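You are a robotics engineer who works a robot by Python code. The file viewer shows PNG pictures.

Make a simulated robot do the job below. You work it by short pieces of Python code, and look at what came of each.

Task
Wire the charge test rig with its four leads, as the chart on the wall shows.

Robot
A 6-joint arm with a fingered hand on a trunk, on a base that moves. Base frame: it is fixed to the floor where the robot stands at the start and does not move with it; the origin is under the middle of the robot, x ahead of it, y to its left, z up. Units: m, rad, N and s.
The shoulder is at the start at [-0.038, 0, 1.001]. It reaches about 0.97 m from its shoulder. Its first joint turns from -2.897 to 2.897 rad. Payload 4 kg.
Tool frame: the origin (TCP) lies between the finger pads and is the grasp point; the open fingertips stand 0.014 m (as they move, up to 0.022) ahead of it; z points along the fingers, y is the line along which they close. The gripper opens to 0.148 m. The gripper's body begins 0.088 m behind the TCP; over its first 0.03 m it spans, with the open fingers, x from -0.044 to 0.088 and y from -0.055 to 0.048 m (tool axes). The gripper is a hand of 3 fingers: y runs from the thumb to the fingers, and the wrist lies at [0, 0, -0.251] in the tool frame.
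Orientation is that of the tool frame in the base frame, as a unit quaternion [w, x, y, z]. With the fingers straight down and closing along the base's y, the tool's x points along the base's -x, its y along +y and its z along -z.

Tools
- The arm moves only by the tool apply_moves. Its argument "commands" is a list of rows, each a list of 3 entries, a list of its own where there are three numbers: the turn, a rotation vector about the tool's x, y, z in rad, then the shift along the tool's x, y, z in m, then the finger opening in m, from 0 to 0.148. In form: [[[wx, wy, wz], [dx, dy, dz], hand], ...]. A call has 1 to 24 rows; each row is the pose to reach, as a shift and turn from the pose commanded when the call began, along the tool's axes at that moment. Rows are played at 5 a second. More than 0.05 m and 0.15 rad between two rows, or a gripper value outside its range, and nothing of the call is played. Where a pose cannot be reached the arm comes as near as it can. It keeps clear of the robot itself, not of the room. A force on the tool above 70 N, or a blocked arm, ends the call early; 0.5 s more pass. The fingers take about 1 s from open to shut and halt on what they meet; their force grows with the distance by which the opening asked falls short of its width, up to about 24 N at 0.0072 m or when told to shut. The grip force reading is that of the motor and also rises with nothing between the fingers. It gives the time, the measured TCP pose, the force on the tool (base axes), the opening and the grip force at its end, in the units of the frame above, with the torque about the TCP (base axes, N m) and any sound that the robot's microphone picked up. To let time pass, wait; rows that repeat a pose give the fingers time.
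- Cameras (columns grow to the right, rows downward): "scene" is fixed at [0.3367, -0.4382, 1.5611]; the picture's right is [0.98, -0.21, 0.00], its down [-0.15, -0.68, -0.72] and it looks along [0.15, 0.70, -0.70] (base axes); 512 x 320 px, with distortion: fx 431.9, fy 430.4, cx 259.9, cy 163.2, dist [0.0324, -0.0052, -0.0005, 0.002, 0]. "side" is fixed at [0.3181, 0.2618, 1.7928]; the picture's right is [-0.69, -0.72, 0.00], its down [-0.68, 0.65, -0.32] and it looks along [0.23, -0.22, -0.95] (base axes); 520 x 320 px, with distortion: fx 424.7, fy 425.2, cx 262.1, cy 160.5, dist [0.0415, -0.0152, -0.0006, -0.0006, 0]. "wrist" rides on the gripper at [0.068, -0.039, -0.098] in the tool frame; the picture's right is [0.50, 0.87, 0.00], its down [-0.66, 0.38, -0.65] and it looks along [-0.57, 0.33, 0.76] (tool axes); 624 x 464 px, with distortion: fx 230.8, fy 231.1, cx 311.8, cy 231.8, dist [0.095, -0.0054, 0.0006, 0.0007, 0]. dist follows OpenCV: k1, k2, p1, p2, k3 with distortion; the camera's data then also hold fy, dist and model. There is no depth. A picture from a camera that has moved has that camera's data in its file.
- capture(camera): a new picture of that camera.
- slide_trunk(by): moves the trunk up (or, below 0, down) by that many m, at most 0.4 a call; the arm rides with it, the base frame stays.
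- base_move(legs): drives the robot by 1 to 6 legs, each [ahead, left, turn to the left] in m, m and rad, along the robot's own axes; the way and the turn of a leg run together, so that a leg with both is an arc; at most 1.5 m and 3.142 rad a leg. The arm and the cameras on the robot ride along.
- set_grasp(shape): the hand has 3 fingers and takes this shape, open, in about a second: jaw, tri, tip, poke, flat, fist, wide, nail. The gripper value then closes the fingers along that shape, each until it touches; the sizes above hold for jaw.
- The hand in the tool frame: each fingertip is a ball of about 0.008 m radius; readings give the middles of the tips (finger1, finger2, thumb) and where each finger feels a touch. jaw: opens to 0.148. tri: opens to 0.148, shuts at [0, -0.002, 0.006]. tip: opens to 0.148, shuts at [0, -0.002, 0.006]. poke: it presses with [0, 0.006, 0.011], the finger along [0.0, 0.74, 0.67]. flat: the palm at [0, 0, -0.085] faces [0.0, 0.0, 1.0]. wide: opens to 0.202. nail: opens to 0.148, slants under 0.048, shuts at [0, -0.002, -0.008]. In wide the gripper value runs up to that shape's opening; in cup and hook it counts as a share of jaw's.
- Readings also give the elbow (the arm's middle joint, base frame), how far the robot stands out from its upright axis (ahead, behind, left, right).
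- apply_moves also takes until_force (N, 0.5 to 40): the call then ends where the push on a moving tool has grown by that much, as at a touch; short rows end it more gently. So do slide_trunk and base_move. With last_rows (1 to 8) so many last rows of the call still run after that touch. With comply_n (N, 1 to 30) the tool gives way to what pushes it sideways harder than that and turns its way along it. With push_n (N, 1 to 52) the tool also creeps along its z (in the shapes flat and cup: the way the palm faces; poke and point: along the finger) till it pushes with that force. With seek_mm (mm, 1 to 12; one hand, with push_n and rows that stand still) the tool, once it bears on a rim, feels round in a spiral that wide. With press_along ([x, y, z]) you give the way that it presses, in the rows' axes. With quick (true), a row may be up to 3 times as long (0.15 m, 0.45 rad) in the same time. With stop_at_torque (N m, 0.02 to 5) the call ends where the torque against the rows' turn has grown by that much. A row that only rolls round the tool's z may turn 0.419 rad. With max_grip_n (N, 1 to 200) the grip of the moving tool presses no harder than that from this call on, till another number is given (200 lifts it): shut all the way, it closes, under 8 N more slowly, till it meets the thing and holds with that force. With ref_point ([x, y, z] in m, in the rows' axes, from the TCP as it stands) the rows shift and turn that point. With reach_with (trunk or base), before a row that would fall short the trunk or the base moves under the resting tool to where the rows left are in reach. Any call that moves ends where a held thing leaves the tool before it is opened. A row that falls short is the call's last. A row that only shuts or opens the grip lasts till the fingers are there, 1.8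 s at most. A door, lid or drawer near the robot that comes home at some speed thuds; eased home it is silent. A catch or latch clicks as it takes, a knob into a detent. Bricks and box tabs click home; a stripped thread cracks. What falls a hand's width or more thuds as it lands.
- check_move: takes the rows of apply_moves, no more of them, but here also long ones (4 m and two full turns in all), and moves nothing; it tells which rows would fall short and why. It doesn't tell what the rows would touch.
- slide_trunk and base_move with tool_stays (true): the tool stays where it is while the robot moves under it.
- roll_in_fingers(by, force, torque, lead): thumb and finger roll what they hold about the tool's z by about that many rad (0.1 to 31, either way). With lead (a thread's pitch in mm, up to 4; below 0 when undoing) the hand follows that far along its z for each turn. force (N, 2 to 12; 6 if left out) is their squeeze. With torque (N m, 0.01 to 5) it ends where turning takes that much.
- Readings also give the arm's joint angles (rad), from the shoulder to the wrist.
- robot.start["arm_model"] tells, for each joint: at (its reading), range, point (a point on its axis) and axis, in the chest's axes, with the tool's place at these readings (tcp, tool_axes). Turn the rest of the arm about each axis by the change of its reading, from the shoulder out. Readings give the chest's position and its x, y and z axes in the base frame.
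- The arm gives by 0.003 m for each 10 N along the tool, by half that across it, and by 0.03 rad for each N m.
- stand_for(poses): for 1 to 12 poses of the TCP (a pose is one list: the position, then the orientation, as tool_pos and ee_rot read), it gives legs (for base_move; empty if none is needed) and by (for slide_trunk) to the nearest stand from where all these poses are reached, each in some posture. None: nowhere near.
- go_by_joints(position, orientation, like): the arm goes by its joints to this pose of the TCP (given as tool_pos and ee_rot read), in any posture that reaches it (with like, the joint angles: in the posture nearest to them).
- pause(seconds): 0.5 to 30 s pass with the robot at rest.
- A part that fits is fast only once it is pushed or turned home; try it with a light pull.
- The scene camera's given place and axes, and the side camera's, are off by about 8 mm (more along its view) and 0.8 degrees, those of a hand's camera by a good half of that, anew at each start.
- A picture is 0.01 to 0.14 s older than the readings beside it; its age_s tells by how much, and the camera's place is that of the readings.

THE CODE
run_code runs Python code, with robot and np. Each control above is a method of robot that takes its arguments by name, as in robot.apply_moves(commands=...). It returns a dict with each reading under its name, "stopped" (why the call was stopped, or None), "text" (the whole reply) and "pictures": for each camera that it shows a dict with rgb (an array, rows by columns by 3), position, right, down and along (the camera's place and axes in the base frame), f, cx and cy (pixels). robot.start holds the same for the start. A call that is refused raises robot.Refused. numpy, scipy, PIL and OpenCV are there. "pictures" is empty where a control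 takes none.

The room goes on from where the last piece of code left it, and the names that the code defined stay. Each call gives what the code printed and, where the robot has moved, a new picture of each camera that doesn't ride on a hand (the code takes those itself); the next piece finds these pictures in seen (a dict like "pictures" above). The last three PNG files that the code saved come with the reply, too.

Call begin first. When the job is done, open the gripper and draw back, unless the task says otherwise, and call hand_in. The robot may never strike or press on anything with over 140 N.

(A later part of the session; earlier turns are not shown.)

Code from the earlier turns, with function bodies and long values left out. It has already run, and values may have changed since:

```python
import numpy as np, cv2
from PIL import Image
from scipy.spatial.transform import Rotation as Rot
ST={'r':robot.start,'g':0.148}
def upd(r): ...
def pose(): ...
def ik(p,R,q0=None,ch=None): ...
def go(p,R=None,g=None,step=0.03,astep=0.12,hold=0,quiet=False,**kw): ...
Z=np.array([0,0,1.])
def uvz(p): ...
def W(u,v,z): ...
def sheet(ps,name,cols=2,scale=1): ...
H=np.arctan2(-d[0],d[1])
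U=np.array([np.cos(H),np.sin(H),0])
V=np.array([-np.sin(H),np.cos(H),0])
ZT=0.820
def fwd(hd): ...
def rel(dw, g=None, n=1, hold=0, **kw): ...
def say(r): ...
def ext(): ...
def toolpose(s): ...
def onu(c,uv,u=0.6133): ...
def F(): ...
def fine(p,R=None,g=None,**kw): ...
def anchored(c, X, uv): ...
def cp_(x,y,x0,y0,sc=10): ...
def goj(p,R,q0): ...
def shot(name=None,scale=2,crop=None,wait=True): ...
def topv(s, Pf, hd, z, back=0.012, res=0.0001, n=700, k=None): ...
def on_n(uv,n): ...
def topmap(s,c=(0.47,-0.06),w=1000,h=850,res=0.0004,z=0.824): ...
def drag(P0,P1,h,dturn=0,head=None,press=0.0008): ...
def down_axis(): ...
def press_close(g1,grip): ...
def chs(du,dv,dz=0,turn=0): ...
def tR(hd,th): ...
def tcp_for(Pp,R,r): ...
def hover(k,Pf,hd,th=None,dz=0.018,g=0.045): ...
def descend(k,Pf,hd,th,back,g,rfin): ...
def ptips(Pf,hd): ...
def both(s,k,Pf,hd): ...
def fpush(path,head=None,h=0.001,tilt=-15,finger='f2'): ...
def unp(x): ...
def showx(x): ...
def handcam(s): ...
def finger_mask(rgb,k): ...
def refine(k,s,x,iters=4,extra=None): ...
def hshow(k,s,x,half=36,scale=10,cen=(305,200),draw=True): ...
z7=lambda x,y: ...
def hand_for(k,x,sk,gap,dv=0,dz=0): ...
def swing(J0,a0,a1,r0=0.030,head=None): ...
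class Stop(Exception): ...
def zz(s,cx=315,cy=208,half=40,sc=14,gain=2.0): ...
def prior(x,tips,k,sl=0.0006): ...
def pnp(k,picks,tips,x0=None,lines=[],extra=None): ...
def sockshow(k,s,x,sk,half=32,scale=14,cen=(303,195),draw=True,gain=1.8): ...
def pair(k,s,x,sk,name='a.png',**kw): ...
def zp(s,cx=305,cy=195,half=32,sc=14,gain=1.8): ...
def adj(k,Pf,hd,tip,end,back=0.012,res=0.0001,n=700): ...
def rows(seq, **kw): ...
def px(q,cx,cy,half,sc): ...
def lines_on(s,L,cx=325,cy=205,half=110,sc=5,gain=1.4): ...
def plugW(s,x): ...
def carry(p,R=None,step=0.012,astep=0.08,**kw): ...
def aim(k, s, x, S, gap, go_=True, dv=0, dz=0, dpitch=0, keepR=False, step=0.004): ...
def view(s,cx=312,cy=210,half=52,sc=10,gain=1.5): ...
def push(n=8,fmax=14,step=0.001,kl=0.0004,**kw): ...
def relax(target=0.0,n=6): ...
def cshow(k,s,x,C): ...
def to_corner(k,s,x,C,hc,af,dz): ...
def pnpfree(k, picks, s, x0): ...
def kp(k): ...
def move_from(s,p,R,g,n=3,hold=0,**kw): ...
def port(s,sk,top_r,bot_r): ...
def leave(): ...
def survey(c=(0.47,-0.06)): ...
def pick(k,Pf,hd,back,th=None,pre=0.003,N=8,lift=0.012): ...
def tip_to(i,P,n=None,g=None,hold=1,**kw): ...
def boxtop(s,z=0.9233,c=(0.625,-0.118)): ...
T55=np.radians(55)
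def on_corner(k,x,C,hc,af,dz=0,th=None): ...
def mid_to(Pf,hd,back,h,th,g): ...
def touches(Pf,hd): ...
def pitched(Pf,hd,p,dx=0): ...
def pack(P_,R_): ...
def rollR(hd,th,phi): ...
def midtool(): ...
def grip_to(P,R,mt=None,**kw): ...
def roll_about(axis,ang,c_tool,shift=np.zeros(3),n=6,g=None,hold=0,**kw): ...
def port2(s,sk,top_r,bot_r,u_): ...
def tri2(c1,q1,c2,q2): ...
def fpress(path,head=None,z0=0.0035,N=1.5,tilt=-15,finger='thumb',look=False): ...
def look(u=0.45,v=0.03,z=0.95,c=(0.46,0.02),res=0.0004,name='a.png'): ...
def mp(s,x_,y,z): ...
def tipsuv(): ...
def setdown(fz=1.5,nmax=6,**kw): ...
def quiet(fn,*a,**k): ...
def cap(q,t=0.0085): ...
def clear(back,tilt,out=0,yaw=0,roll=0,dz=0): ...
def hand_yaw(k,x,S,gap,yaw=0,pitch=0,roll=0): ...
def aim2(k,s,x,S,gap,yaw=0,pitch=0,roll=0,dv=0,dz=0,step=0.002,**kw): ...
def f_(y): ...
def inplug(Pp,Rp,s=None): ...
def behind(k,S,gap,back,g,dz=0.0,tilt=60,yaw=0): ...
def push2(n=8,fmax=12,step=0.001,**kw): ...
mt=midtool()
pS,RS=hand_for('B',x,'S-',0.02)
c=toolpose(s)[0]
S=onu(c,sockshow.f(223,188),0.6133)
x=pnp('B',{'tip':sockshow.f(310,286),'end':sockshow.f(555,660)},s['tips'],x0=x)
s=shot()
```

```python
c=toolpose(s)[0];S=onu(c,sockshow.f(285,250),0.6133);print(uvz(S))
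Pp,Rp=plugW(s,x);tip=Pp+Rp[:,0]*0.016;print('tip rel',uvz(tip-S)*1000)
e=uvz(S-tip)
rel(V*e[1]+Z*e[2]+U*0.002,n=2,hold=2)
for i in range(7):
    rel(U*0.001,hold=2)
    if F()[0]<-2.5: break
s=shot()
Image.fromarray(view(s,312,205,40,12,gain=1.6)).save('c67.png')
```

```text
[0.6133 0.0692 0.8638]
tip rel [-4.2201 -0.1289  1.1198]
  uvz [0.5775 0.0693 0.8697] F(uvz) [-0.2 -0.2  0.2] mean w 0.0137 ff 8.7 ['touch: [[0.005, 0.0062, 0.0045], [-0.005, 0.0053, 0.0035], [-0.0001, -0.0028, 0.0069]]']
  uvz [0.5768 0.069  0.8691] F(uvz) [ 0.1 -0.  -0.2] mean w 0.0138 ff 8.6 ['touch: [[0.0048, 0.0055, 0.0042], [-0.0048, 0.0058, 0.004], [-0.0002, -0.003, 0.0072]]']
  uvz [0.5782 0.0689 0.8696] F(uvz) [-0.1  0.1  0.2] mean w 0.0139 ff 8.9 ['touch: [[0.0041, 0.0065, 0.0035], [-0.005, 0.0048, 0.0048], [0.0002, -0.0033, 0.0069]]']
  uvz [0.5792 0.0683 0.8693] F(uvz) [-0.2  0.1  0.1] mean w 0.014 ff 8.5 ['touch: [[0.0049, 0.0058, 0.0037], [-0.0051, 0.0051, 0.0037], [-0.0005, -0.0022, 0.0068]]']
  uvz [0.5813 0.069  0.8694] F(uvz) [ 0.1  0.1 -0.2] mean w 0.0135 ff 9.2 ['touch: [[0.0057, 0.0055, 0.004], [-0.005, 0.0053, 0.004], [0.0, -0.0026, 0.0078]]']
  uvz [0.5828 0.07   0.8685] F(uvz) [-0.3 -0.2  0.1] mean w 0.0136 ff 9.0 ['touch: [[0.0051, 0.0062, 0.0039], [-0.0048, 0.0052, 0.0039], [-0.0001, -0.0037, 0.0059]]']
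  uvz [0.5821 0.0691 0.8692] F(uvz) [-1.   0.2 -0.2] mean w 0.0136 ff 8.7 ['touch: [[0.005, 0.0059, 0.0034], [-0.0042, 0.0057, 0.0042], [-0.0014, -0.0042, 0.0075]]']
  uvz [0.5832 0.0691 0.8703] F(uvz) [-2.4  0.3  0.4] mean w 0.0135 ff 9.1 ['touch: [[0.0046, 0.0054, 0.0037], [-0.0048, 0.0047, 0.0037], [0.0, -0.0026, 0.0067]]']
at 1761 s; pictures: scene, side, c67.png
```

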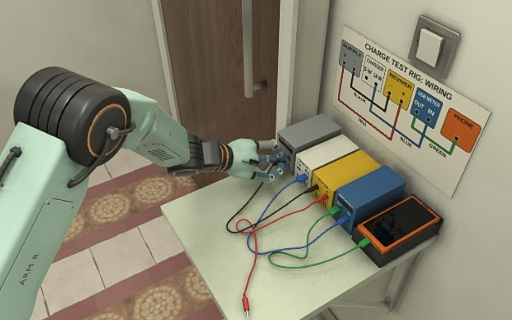

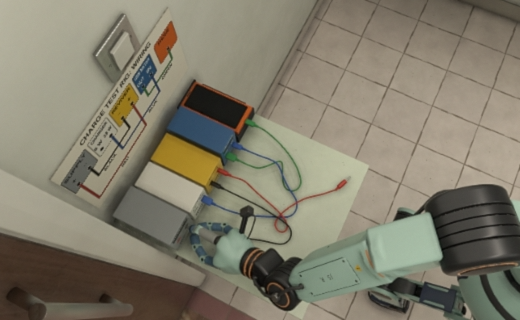

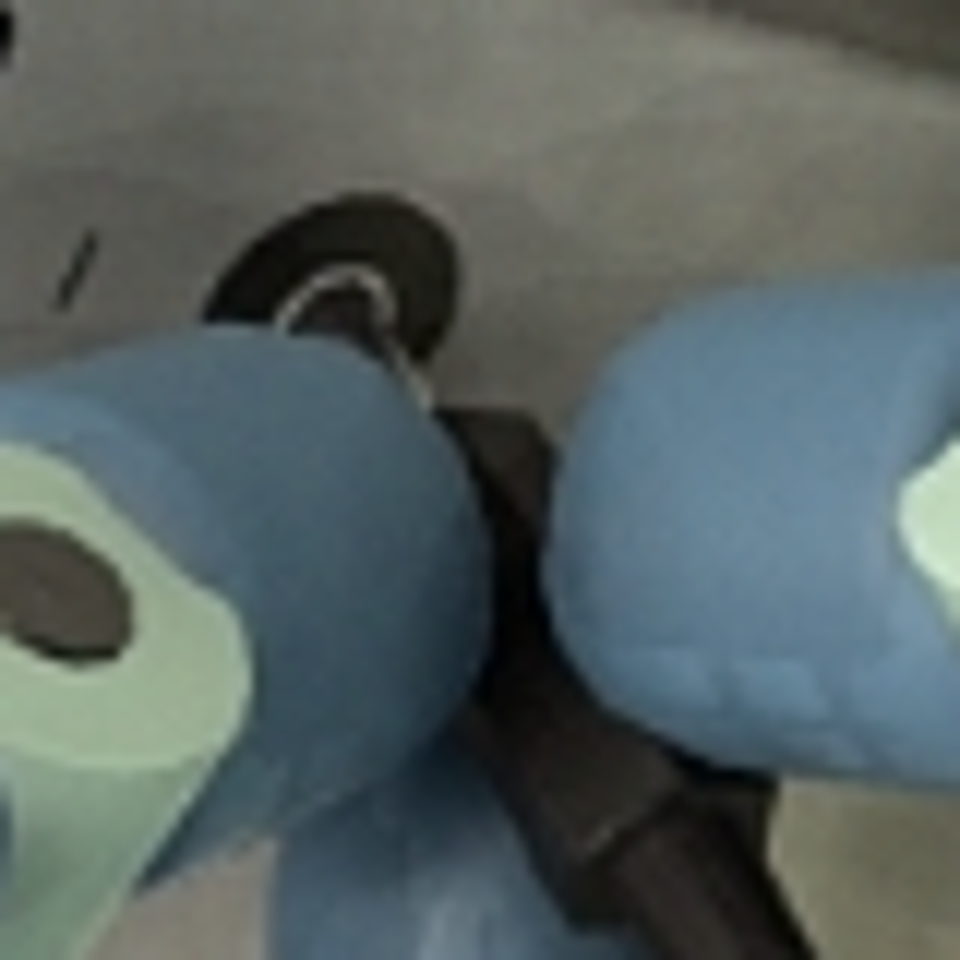

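```python
r=push(n=8,fmax=8,step=0.001,kl=0.0002,max_grip_n=12)
if 'heard' not in r['text']: r=push(n=12,fmax=15,step=0.001,kl=0,max_grip_n=15)
s=shot();tipsuv()
Image.fromarray(view(s,312,210,45,10,gain=1.8)).save('c68.png')
```

```text
uvz [0.5854 0.07   0.8702] F(uvz) [-2.3 -0.1 -0.2] mean w 0.0146 ff 12.2 ['touch: [[0.0051, 0.0045, 0.0041], [-0.0051, 0.0057, 0.0035], [0.0006, -0.0034, 0.006]]']
  uvz [0.5857 0.0703 0.8704] F(uvz) [-2.8 -0.3 -0.1] mean w 0.0146 ff 11.7 ['touch: [[0.0048, 0.0051, 0.0041], [-0.0056, 0.0053, 0.0045], [0.0003, -0.0031, 0.0054]]']
  uvz [0.5851 0.0706 0.87  ] F(uvz) [-4.2 -0.3 -0.2] mean w 0.0131 ff 11.9 ['touch: [[0.0053, 0.0056, 0.0038], [-0.0056, 0.0048, 0.0035], [0.0013, -0.0035, 0.0061]]']
  uvz [0.5881 0.0695 0.8705] F(uvz) [-3.   0.2  0. ] mean w 0.013 ff 11.9 ['touch: [[0.005, 0.0056, 0.0046], [-0.0045, 0.0045, 0.0038], [-0.0002, -0.0032, 0.0076]]']
  uvz [0.5893 0.0689 0.8705] F(uvz) [-2.9  0.5  0.4] mean w 0.013 ff 12.3 ['touch: [[0.0056, 0.0062, 0.0037], [-0.0046, 0.0052, 0.0041], [0.0001, -0.0029, 0.0074]]']
  uvz [0.5889 0.068  0.8704] F(uvz) [-3.7  0.3  0.4] mean w 0.013 ff 11.7 ['touch: [[0.0044, 0.0054, 0.004], [-0.0059, 0.0045, 0.0039], [-0.0002, -0.0025, 0.0061]]']
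  uvz [0.5894 0.0679 0.8704] F(uvz) [-4.2  0.5  0.3] mean w 0.0137 ff 12.0 ['touch: [[0.0046, 0.0061, 0.0037], [-0.005, 0.0046, 0.0044], [0.0007, -0.0027, 0.0058]]']
  uvz [0.5906 0.069  0.8702] F(uvz) [-5.2  0.2  0.1] mean w 0.0137 ff 11.6 ['touch: [[0.0053, 0.0065, 0.0035], [-0.0047, 0.0053, 0.0044], [0.0007, -0.0028, 0.0057]]']
  uvz [0.591  0.0689 0.8704] F(uvz) [-5.7 -0.3  0.4] mean w 0.0137 ff 14.7 ['touch: [[0.0048, 0.0064, 0.0042], [-0.0048, 0.0039, 0.0034], [0.0, -0.0027, 0.0058]]']
  uvz [0.5914 0.0701 0.8717] F(uvz) [-7.   0.   0.1] mean w 0.0137 ff 15.3 ['touch: [[0.005, 0.0057, 0.0046], [-0.0056, 0.0047, 0.0032], [0.0003, -0.0011, 0.006]]']
  uvz [0.5919 0.0701 0.8719] F(uvz) [-8.1  0.   0.1] mean w 0.0138 ff 15.3 ['touch: [[0.0054, 0.0061, 0.0044], [-0.0052, 0.0055, 0.004], [0.0006, -0.0021, 0.0059]]']
  uvz [0.5943 0.0688 0.8709] F(uvz) [-9.   0.3  0.6] mean w 0.0138 ff 15.0 ['touch: [[0.0049, 0.0058, 0.0029], [-0.0047, 0.005, 0.0043], [0.0002, -0.0016, 0.0059]]']
  uvz [0.5949 0.0689 0.8707] F(uvz) [-10.6  -0.8   0.8] mean w 0.0138 ff 14.9 ['touch: [[0.004, 0.0056, 0.0047], [-0.0053, 0.0066, 0.0035], [-0.0005, -0.0024, 0.0062]]']
  uvz [0.5951 0.0698 0.8717] F(uvz) [-8.8 -0.9  1.2] mean w 0.0134 ff 15.2 ['touch: [[0.0048, 0.0058, 0.003], [-0.0057, 0.0057, 0.0037], [0.0003, -0.0017, 0.0064]]']
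  uvz [0.5966 0.0685 0.8719] F(uvz) [-8.8 -1.3  0.7] mean w 0.0134 ff 15.5 ['touch: [[0.0049, 0.0058, 0.0037], [-0.0041, 0.0058, 0.0041], [0.0003, -0.0015, 0.0063]]', 'heard: snap']
   tips uvz [[596.2, 58.6, 864.5], [597.3, 78.5, 866.3], [603.4, 67.6, 878.1]]
at 1775 s; pictures: scene, side, c68.png
```

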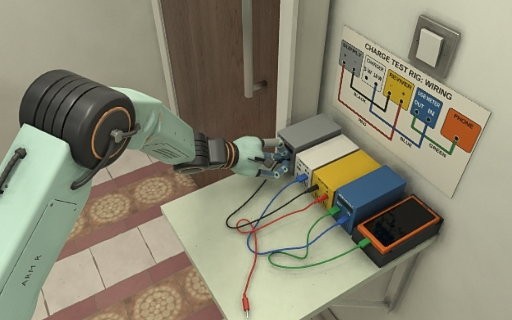

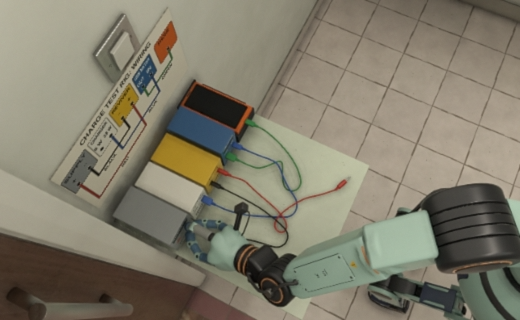

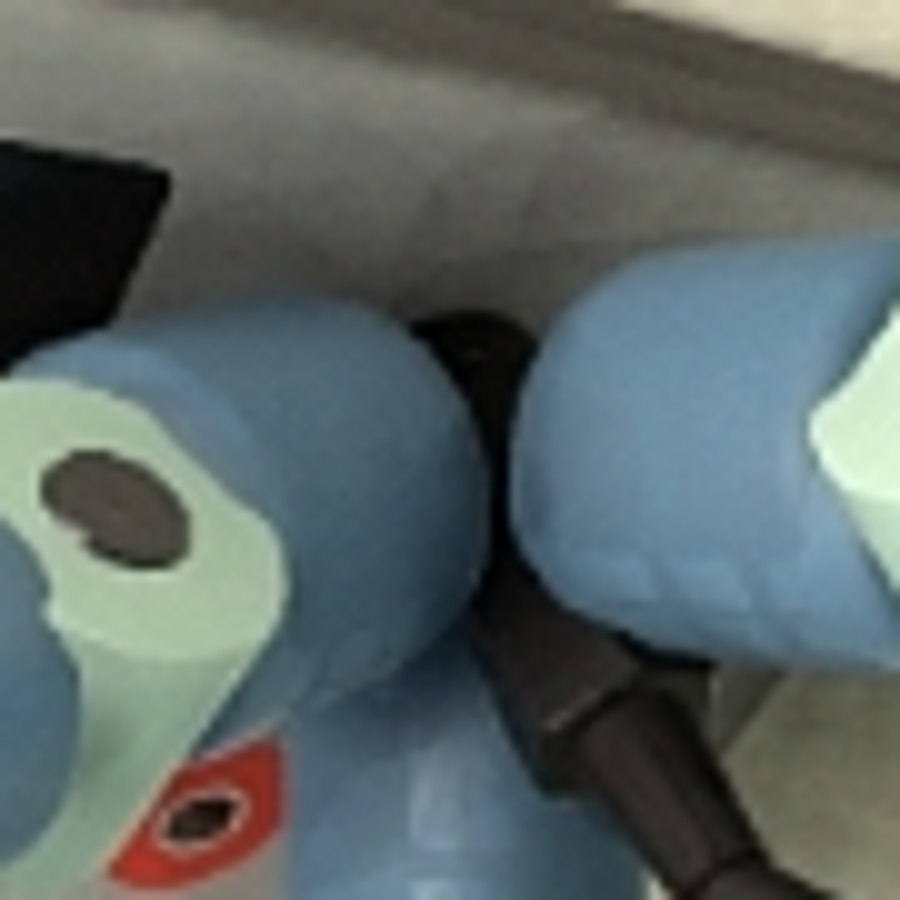

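```python
r=push(n=6,fmax=14.5,step=0.0008,kl=0)
upd(robot.pause(seconds=1.0))
quiet(relax,0,8)
relax(2.0,n=3)
relax(0)
rows([(-U*0.0003,0.015),(-U*0.001,0.016),(-U*0.003,0.017),(-U*0.006,0.017),(-U*0.006,0.017)])
s1=shot();tipsuv()
rel(Z*0.022-U*0.002,n=6)
leave()
Image.fromarray(view(s1,312,205,52,8,gain=1.8)).save('c69.png')
s=look(u=0.42,v=-0.10,z=0.97,c=(0.45,-0.07),res=0.00045,name='c70.png')
```

```text
uvz [0.5966 0.0685 0.8719] F(uvz) [-8.3 -1.2  0.7] mean w 0.0134 ff 15.0 ['touch: [[0.0048, 0.0064, 0.0037], [-0.0056, 0.0059, 0.0043], [-0.0001, -0.0015, 0.0059]]']
  uvz [0.5967 0.07   0.8711] F(uvz) [-10.5  -1.6   0.5] mean w 0.0134 ff 14.9 ['touch: [[0.005, 0.0058, 0.0027], [-0.0051, 0.0057, 0.0036], [-0.0001, -0.0016, 0.0066]]']
  uvz [0.597  0.07   0.8708] F(uvz) [-11.5  -1.5   1.6] mean w 0.0143 ff 15.2 ['touch: [[0.0048, 0.0058, 0.0032], [-0.0051, 0.0063, 0.0027], [-0.0005, -0.0023, 0.0057]]']
  uvz [0.597  0.0701 0.8708] F(uvz) [-11.5  -1.5   1.4] mean w 0.0144 ff 15.4 ['touch: [[0.0048, 0.0056, 0.0026], [-0.0048, 0.0058, 0.0024], [-0.0003, -0.0026, 0.0056]]']
  uvz [0.5983 0.0696 0.8713] F(uvz) [-13.2  -0.9   1.6] mean w 0.0146 ff 14.9 ['touch: [[0.0059, 0.0064, 0.0034], [-0.0059, 0.0064, 0.0031], [0.0006, -0.0019, 0.0059]]']
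  uvz [0.5988 0.0698 0.8718] F(uvz) [-15.7  -1.1   1.2] mean w 0.0138 ff 14.9 ['touch: [[0.0064, 0.007, 0.0035], [-0.0041, 0.0059, 0.0015], [0.0, -0.0023, 0.0072]]']
  uvz [0.5985 0.0695 0.8715] F(uvz) [-11.4   0.    1.9] mean w 0.0146 ff 15.2   
  uvz [0.5982 0.0695 0.8717] F(uvz) [-8.5 -0.6 -0.1] mean w 0.0151 ff 14.9   
  uvz [0.5978 0.0695 0.8717] F(uvz) [-4.7 -0.2  0.1] mean w 0.0146 ff 15.0   
  uvz [0.5964 0.069  0.872 ] F(uvz) [-1.2  0.  -0.7] mean w 0.0146 ff 15.1   
  uvz [0.5964 0.069  0.872 ] F(uvz) [-0.5 -0.  -0.5] mean w 0.0146 ff 15.0   
  uvz [0.5959 0.069  0.872 ] F(uvz) [ 0.9 -0.9  0.1] mean w 0.0132 ff 15.1 ['touch: [[0.0054, 0.0068, 0.0034], [-0.0049, 0.006, 0.0035], [0.0004, -0.0014, 0.0063]]']
  uvz [0.5943 0.068  0.8717] F(uvz) [ 2.7 -0.3  0.2] mean w 0.0136 ff 15.2 ['touch: [[0.0048, 0.0061, 0.0041], [-0.0049, 0.0065, 0.0041], [0.0006, -0.0019, 0.0061]]']
  uvz [0.5945 0.068  0.8716] F(uvz) [ 0.8 -0.3  0.3] mean w 0.0136 ff 14.6 ['touch: [[0.0046, 0.0055, 0.0041], [-0.0049, 0.006, 0.0039], [-0.0002, -0.0013, 0.0059]]']
  uvz [0.5945 0.068  0.8716] F(uvz) [ 0.5 -0.1  0. ] mean w 0.0136 ff 14.9 ['touch: [[0.0049, 0.0057, 0.0034], [-0.0055, 0.0055, 0.0038], [0.0, -0.0021, 0.0059]]']
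  uvz [0.5919 0.0691 0.8708] F(uvz) [ 1.3  0.6 -0.2]  w 0.0172 ff 0.0 ['touch: [[0.0051, 0.007, 0.0043], [-0.0053, 0.006, 0.0037], -]']
   tips [[11.8, 6.7, 4.0], [-12.2, 6.9, 3.8], [0.2, -10.2, 3.5]]
   tips uvz [[590.1, 56.4, 862.8], [591.7, 80.4, 863.5], [598.2, 66.9, 878.5]]
  uvz [0.5887 0.0688 0.8938] F(uvz) [-0.1  0.  -0.6]  w 0.017 ff 0.1 []
  uvz [0.5788 0.0682 0.9239] F(uvz) [-1.2 -0.2 -0.3]  w 0.017 ff 0.1 []
at 1804 s; pictures: scene, side, c69.png, c70.png
```

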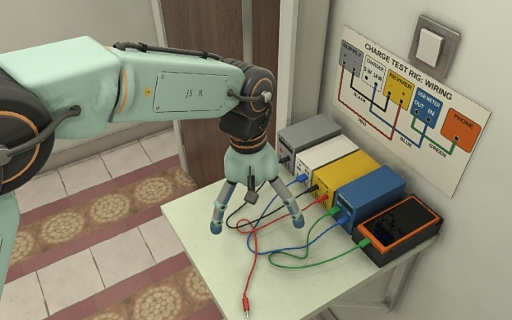

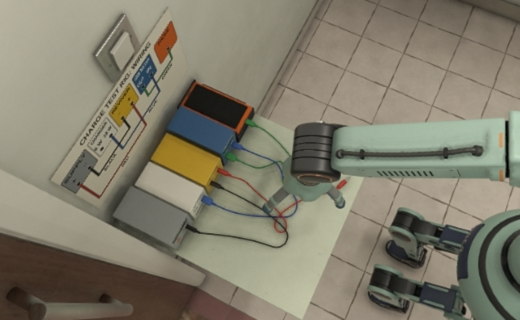

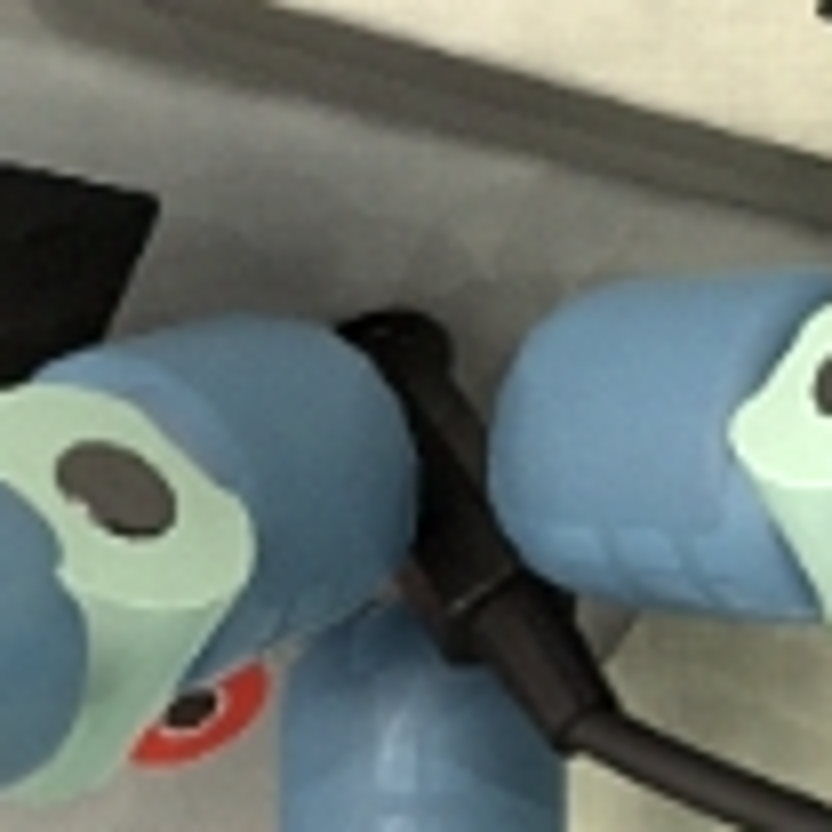

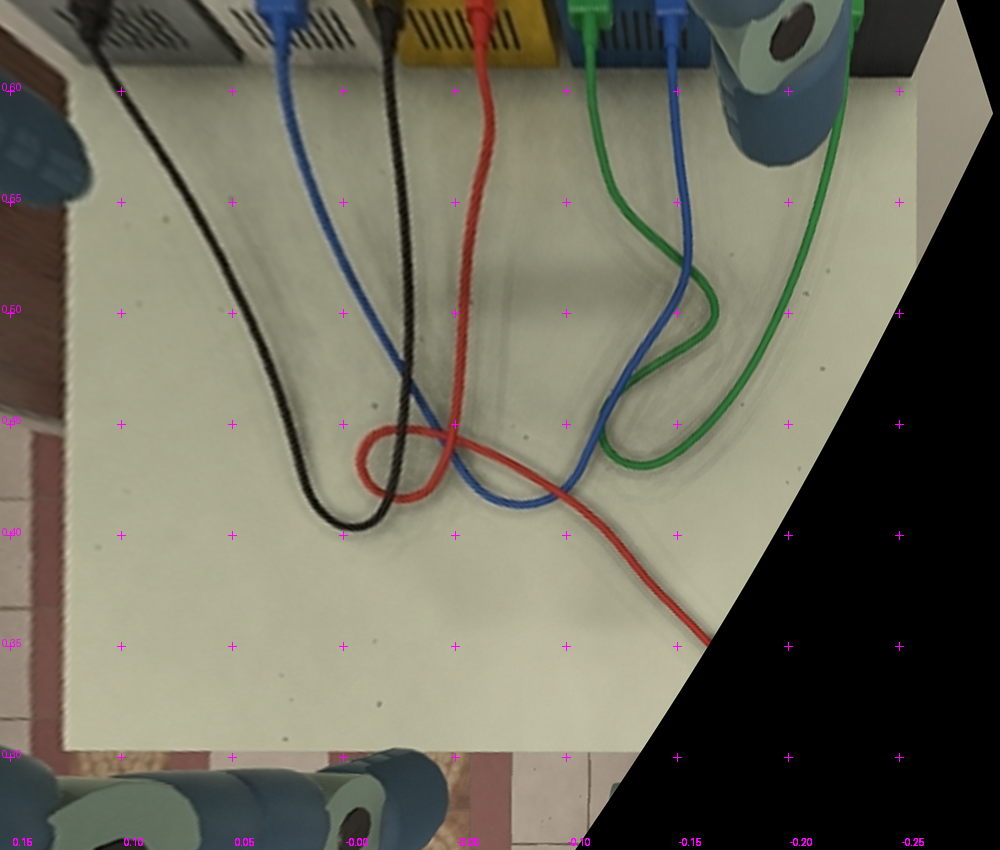

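```python
Pr=W(0.335,-0.200,ZT+0.0049);hr=H-np.radians(86)
print(ik(Pr+Z*0.012,tR(hr,T55)), ik(W(0.305,-0.17,0.83),Rot.from_rotvec(fwd(hr)*np.radians(25)).as_matrix()@tR(hr,T55)))
go(W(0.36,-0.13,0.93),tR(hr,np.radians(35)),g=0.045,quiet=True)
s=hover('B',Pr,hr,th=T55,dz=0.018)
sheet(both(s,'B',Pr,hr),'c71.png')
```

```text
(array([-0.4704,  0.5254,  0.    ,  2.0158, -1.0123,  1.2369, -0.3826]), 1.3255474686759175e-08) (array([-0.6306,  0.5161,  0.    ,  2.222 , -1.2148,  1.2079,  0.2937]), 1.0963583542977834e-09)
[-0.525, 0.517, 0.0, 1.946, -0.955, 1.311, -0.428]
at 1808 s; pictures: scene, side, c71.png
```

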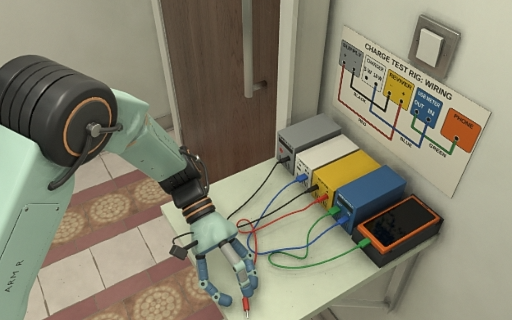

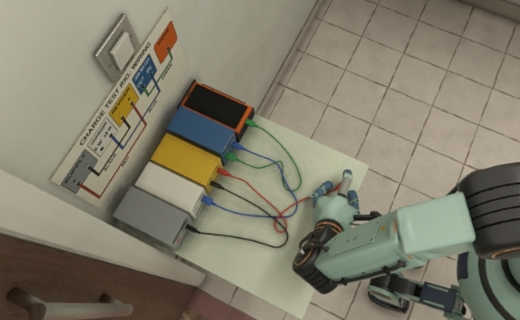

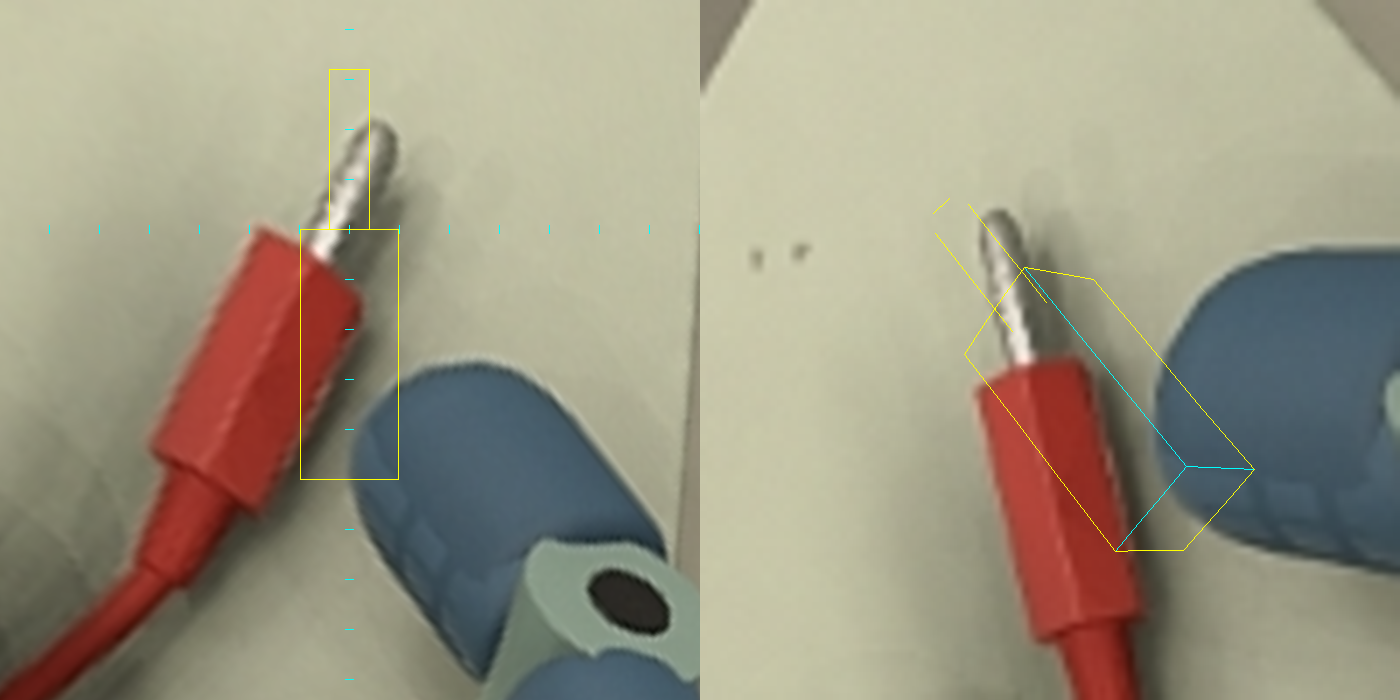

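```python
Pr,hr=adj('B',Pr,hr,(383,120),(160,578))
print(ik(Pr+Z*0.012,tR(hr,T55)))
s=hover('B',Pr,hr,th=T55,dz=0.018)
sheet(both(s,'B',Pr,hr),'c72.png')
```

```text
len 0.0509 uvz [ 0.3384 -0.1963  0.8249] head -112.0
(array([-0.3712,  0.6461,  0.    ,  1.708 , -0.6932,  1.456 , -0.39  ]), 1.0641808040789337e-09)
[-0.403, 0.658, 0.0, 1.602, -0.668, 1.546, -0.429]
at 1811 s; pictures: scene, side, c72.png
```

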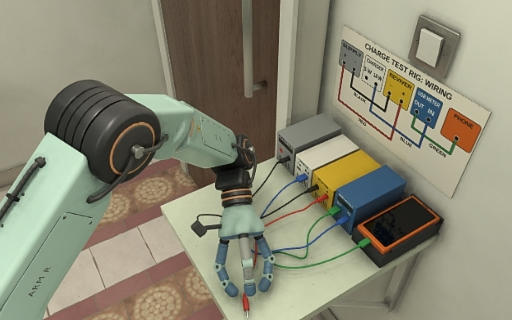

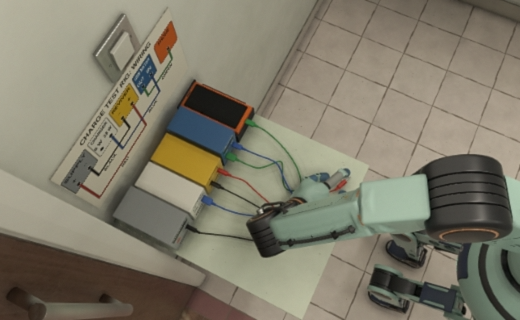

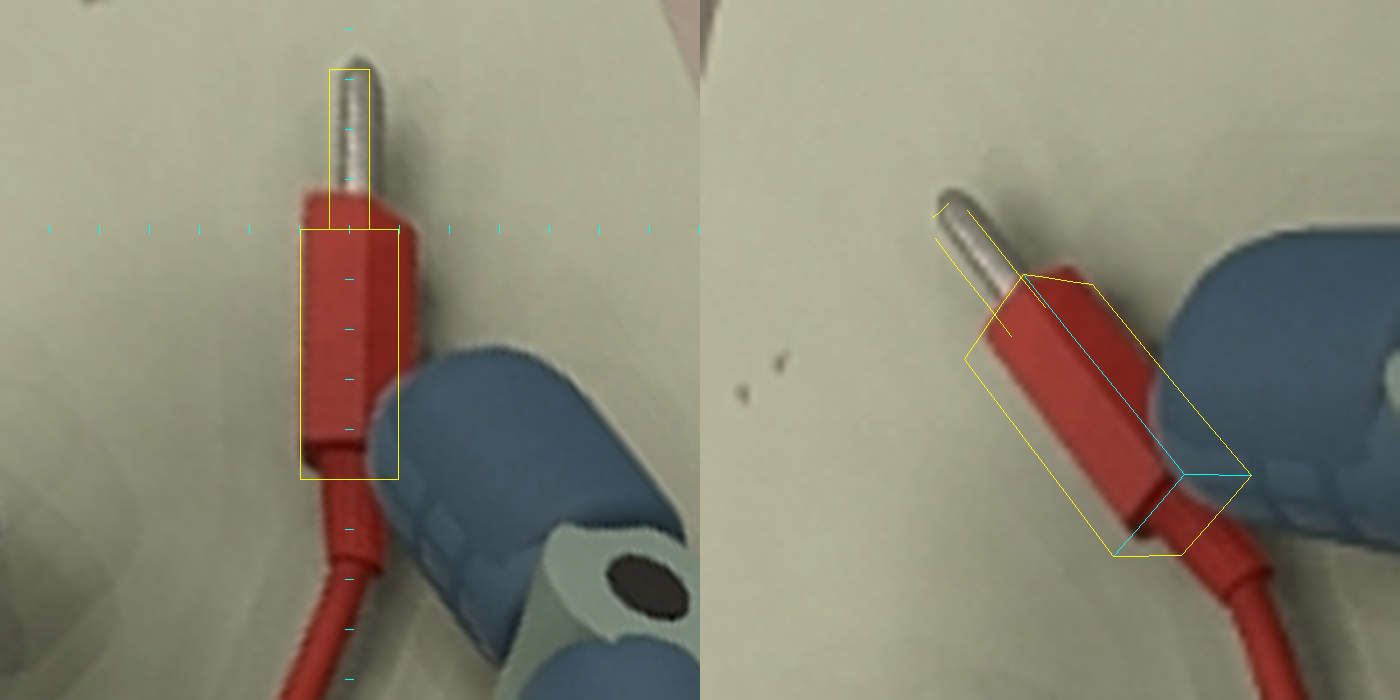

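```python
Pr,hr=adj('B',Pr,hr,(361,58),(356,566))
s=descend('B',Pr,hr,T55,0.019,0.020,0.0125)
if F()[2]<1.2: setdown(1.2,nmax=3)
rows([(-Z*.002,0.020),(-Z*.003,0.016),(-Z*.003,0.001),(-Z*.003,0.001)],max_grip_n=4)
s1=shot();ptips(Pr,hr);touches(Pr,hr)
sheet([view(s,322,225,60,6),view(s1,322,225,60,6)],'c73.png')
```

```text
len 0.0508 uvz [ 0.337  -0.1971  0.8249] head -112.5
  ! ['touch: [[0.0181, 0.0164, 0.0112], [-0.0179, 0.0148, 0.0107], -]']
  uvz [ 0.3455 -0.1798  0.8391] F(uvz) [0.4 0.  1.3] mean w 0.0201 ff 0.0 ['touch: [[0.0184, 0.0164, 0.0105], [-0.0174, 0.0154, 0.0112], -]']
  tips in plug frame mm [[-19.5, -13.4, 10.2], [-20.3, 15.9, 9.8], [-3.9, 1.7, 30.0]]
  uvz [ 0.3452 -0.1797  0.8353] F(uvz) [-0.   0.2  1.2] mean w 0.0158 ff 4.1 ['touch: [[0.0063, 0.0071, 0.006], [-0.006, 0.0076, 0.0063], -]']
   tips [[10.1, 5.5, 4.3], [-10.8, 5.4, 5.0], [-0.3, -11.3, 4.2]]
  tips in plug frame mm [[-18.9, -9.2, 8.4], [-18.2, 11.7, 7.9], [-9.3, 1.3, 22.2]]
  touches [[-18.6, -4.9, 6.0, 5.0], [-19.2, 6.5, 5.1, 5.9], '-']
at 1821 s; pictures: scene, side, c73.png
```

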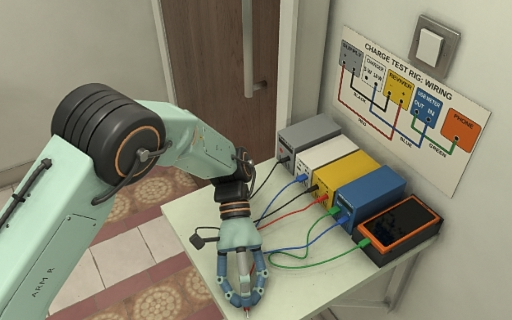

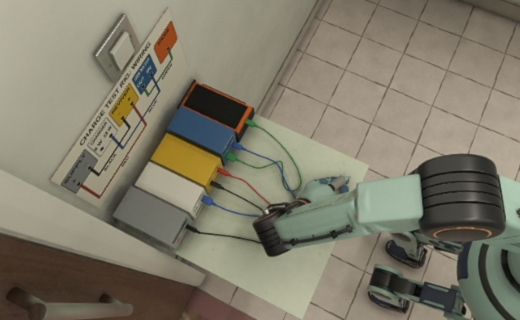

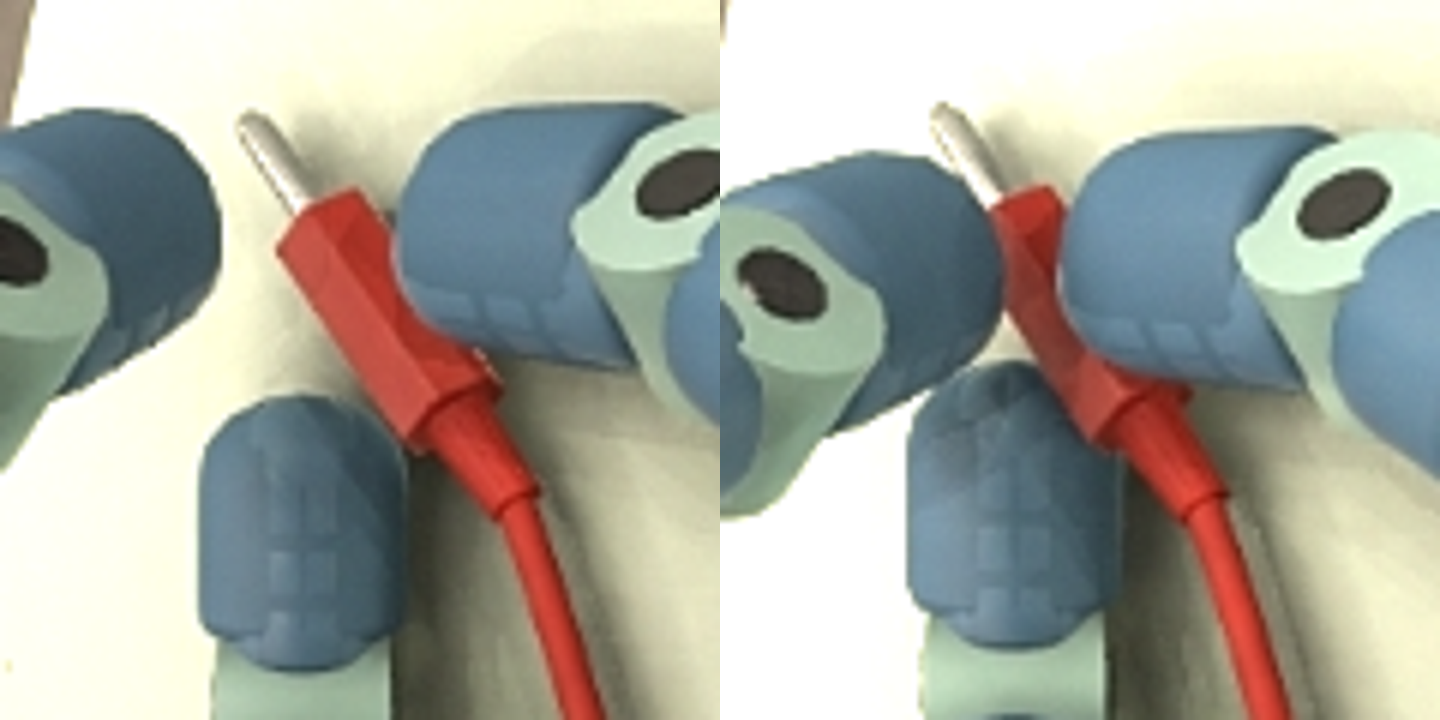

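```python
mt=midtool();hh=H-np.radians(89.5)
rel(Z*0.0012,hold=1)
z_=max((pose()[0]+pose()[1]@mt)[2],0.8298);print(z_)
grip_to(W(0.325,-0.16,z_),tR(H-np.radians(95),T55),mt,step=0.003,astep=0.05)
grip_to(W(0.3065,-0.15,z_),tR(hh,T55),mt,step=0.003)
s=shot();say(ST['r']);tipsuv()
Pe=W(0.3065,-0.169,ZT+0.0049)
sheet([topv(s,Pe,H-np.pi/2,ZT,k='B'),topv(s,Pe,H-np.pi/2,ZT+0.0049,k='B')],'c74.png')
```

```text
uvz [ 0.3452 -0.1784  0.8364] F(uvz) [ 0.2 -0.2 -0.3]  w 0.0157 ff 4.2 ['touch: [[0.0048, 0.0083, 0.0064], [-0.0051, 0.0081, 0.0063], -]']
0.8298
  uvz [ 0.3067 -0.1496  0.8377] F(uvz) [0.5 0.3 0.2] mean w 0.0137 ff 3.3 ['touch: [[0.0044, 0.0064, 0.0081], [-0.0052, 0.0067, 0.0083], -]']
   tips uvz [[298.2, -149.7, 832.0], [317.3, -151.0, 832.2], [307.1, -159.5, 844.5]]
at 1828 s; pictures: scene, side, c74.png
```

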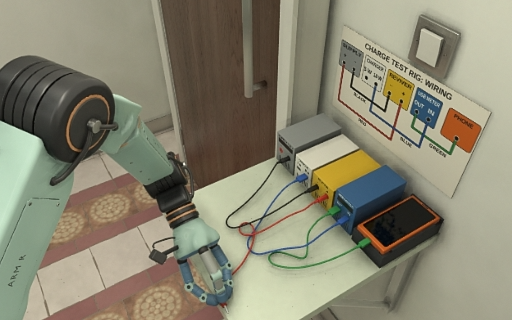

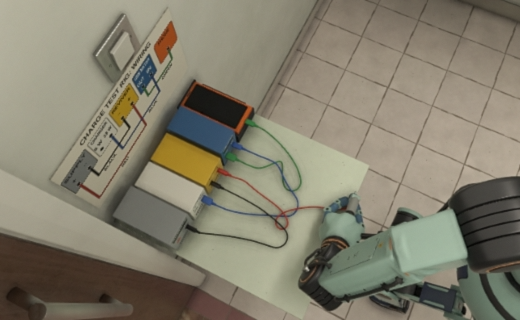

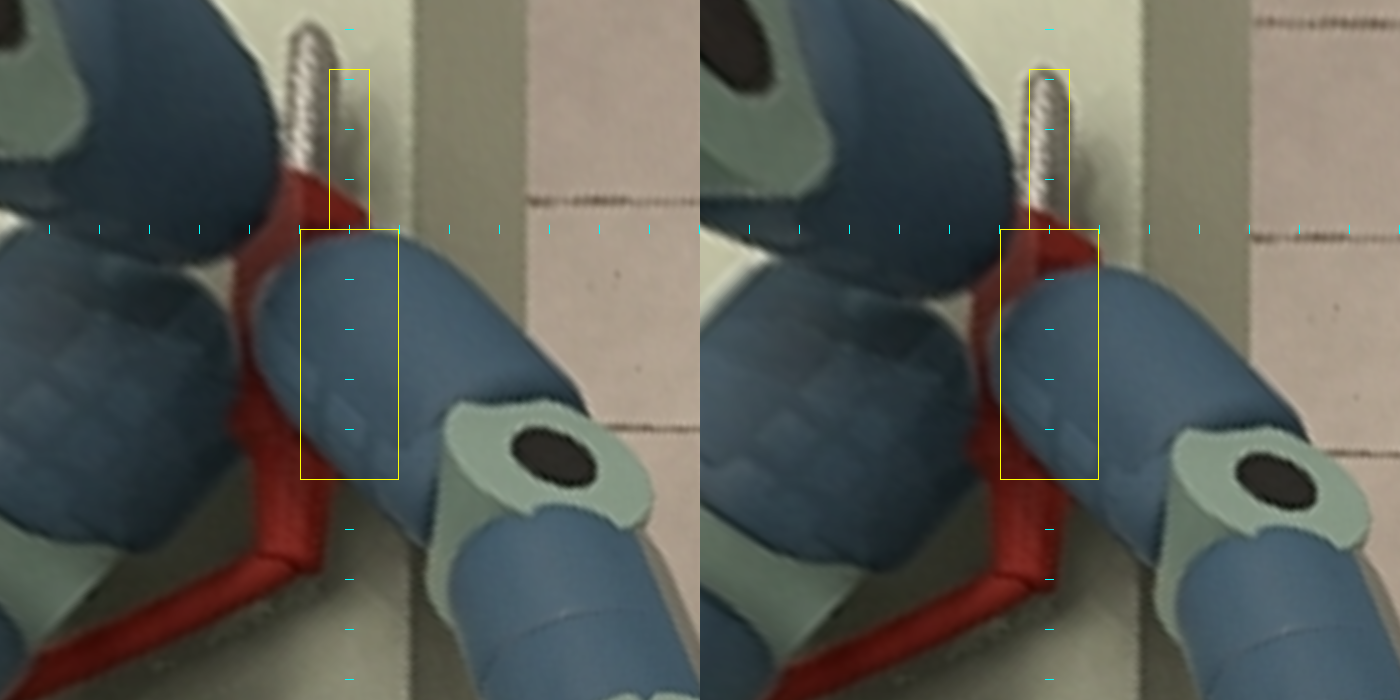

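```python
rel(-U*0.0035,n=3,hold=2)
setdown(1.2)
rel(-Z*0.0006,hold=4,max_grip_n=2.5)
if F()[2]<2.5: setdown(2.5,nmax=4)
s=shot()
if F()[2]<6 and ST['r']['finger_force']>1.5:
    f2p=np.array(ST['r']['fingertips'])[1]
    roll_about(fwd(hh),np.radians(12),f2p,shift=-Z*0.0002,n=5,hold=2)
s1=shot()
sheet([topv(s,Pe,H-np.pi/2,ZT,k='B'),view(s1,312,205,70,5,gain=1.3)],'c75.png')
```

```text
uvz [ 0.3048 -0.1476  0.837 ] F(uvz) [ 0.3 -0.1  0.3] mean w 0.0137 ff 4.3 ['touch: [[0.0039, 0.0073, 0.0079], [-0.0047, 0.0076, 0.0072], -]']
  uvz [ 0.3048 -0.1479  0.837 ] F(uvz) [-0.3 -0.1  1.5] mean w 0.012 ff 4.2 ['touch: [[0.0042, 0.0078, 0.0078], [-0.0049, 0.0054, 0.0069], -]']
   tips uvz [[296.4, -149.7, 831.9], [315.3, -149.3, 831.5], [304.9, -156.9, 842.4]]
  uvz [ 0.3049 -0.1476  0.8365] F(uvz) [0.5 0.5 2.5] mean w 0.0125 ff 2.2 ['touch: [[0.0042, 0.0058, 0.0061], [-0.0046, 0.0059, 0.0046], -]']
  uvz [ 0.3015 -0.1482  0.8345] F(uvz) [-0.7  1.4  4.7] mean w 0.0107 ff 2.3 ['touch: [[0.005, 0.0047, 0.0063], [-0.0054, 0.0054, 0.0045], -]']
   tips uvz [[293.5, -150.5, 828.4], [313.7, -150.2, 831.7], [300.0, -158.5, 840.7]]
at 1836 s; pictures: scene, side, c75.png
```

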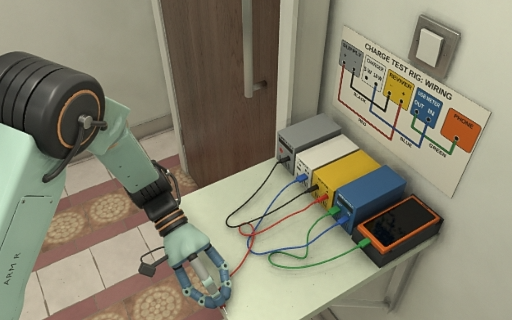

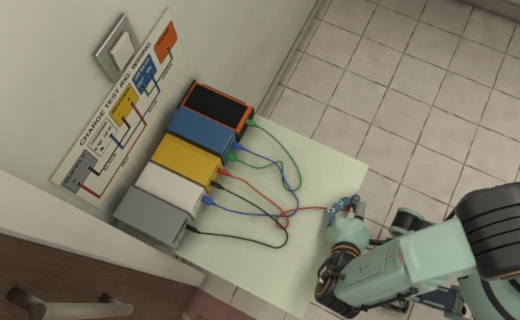

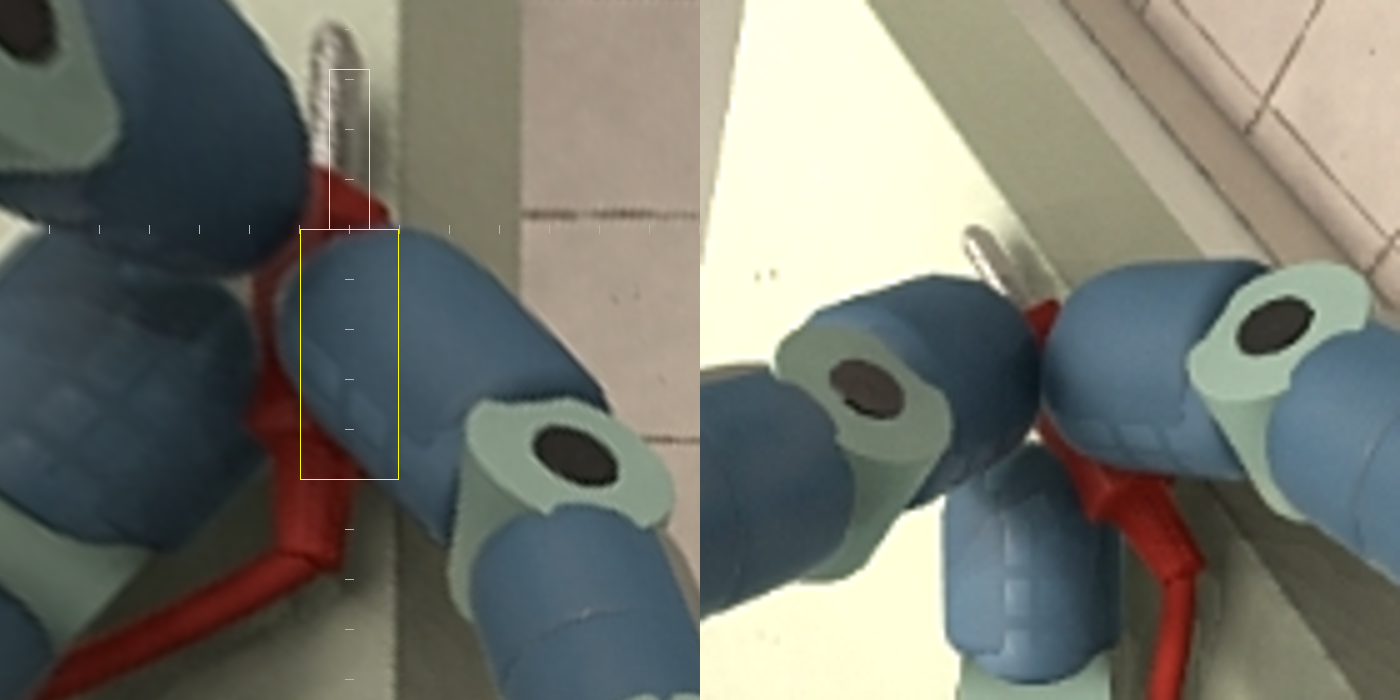

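```python
f2p=np.array(ST['r']['fingertips'])[1]
roll_about(fwd(hh),np.radians(7),f2p,shift=-Z*0.001-U*0.0003,n=4,hold=3)
if F()[2]<8:
    f2p=np.array(ST['r']['fingertips'])[1]
    roll_about(fwd(hh),np.radians(6),f2p,shift=-Z*0.001-U*0.0003,n=4,hold=3)
s1=shot();say(ST['r']);tipsuv()
sheet([topv(s1,Pe,H-np.pi/2,ZT,k='B'),view(s1,312,205,70,5,gain=1.3)],'c76.png')
```

```text
uvz [ 0.3024 -0.1478  0.8316] F(uvz) [-1.4  0.5  5.8] mean w 0.0106 ff 2.7 ['touch: [[0.0047, 0.0016, 0.0055], [-0.0061, 0.0038, 0.0049], [0.0015, -0.0045, 0.0072]]']
   tips uvz [[294.0, -150.5, 825.6], [314.9, -149.7, 830.3], [300.2, -158.0, 837.6]]
  uvz [ 0.3009 -0.1482  0.8295] F(uvz) [-1.   1.   6.3] mean w 0.0108 ff 2.4 ['touch: [[0.0065, 0.0043, 0.009], [-0.0054, 0.004, 0.0053], [-0.0001, -0.0058, 0.0082]]']
   tips uvz [[293.5, -152.3, 819.8], [313.3, -150.4, 829.9], [297.4, -159.5, 835.9]]
  uvz [ 0.301  -0.1482  0.8295] F(uvz) [-1.3  1.   6.7] mean w 0.0101 ff 2.6 ['touch: [[0.0057, 0.0043, 0.0097], [-0.0065, 0.0051, 0.0045], [0.0, -0.0074, 0.0091]]']
   tips uvz [[293.5, -152.2, 819.8], [314.1, -149.8, 829.0], [297.4, -159.4, 835.9]]
at 1842 s; pictures: scene, side, c76.png
```

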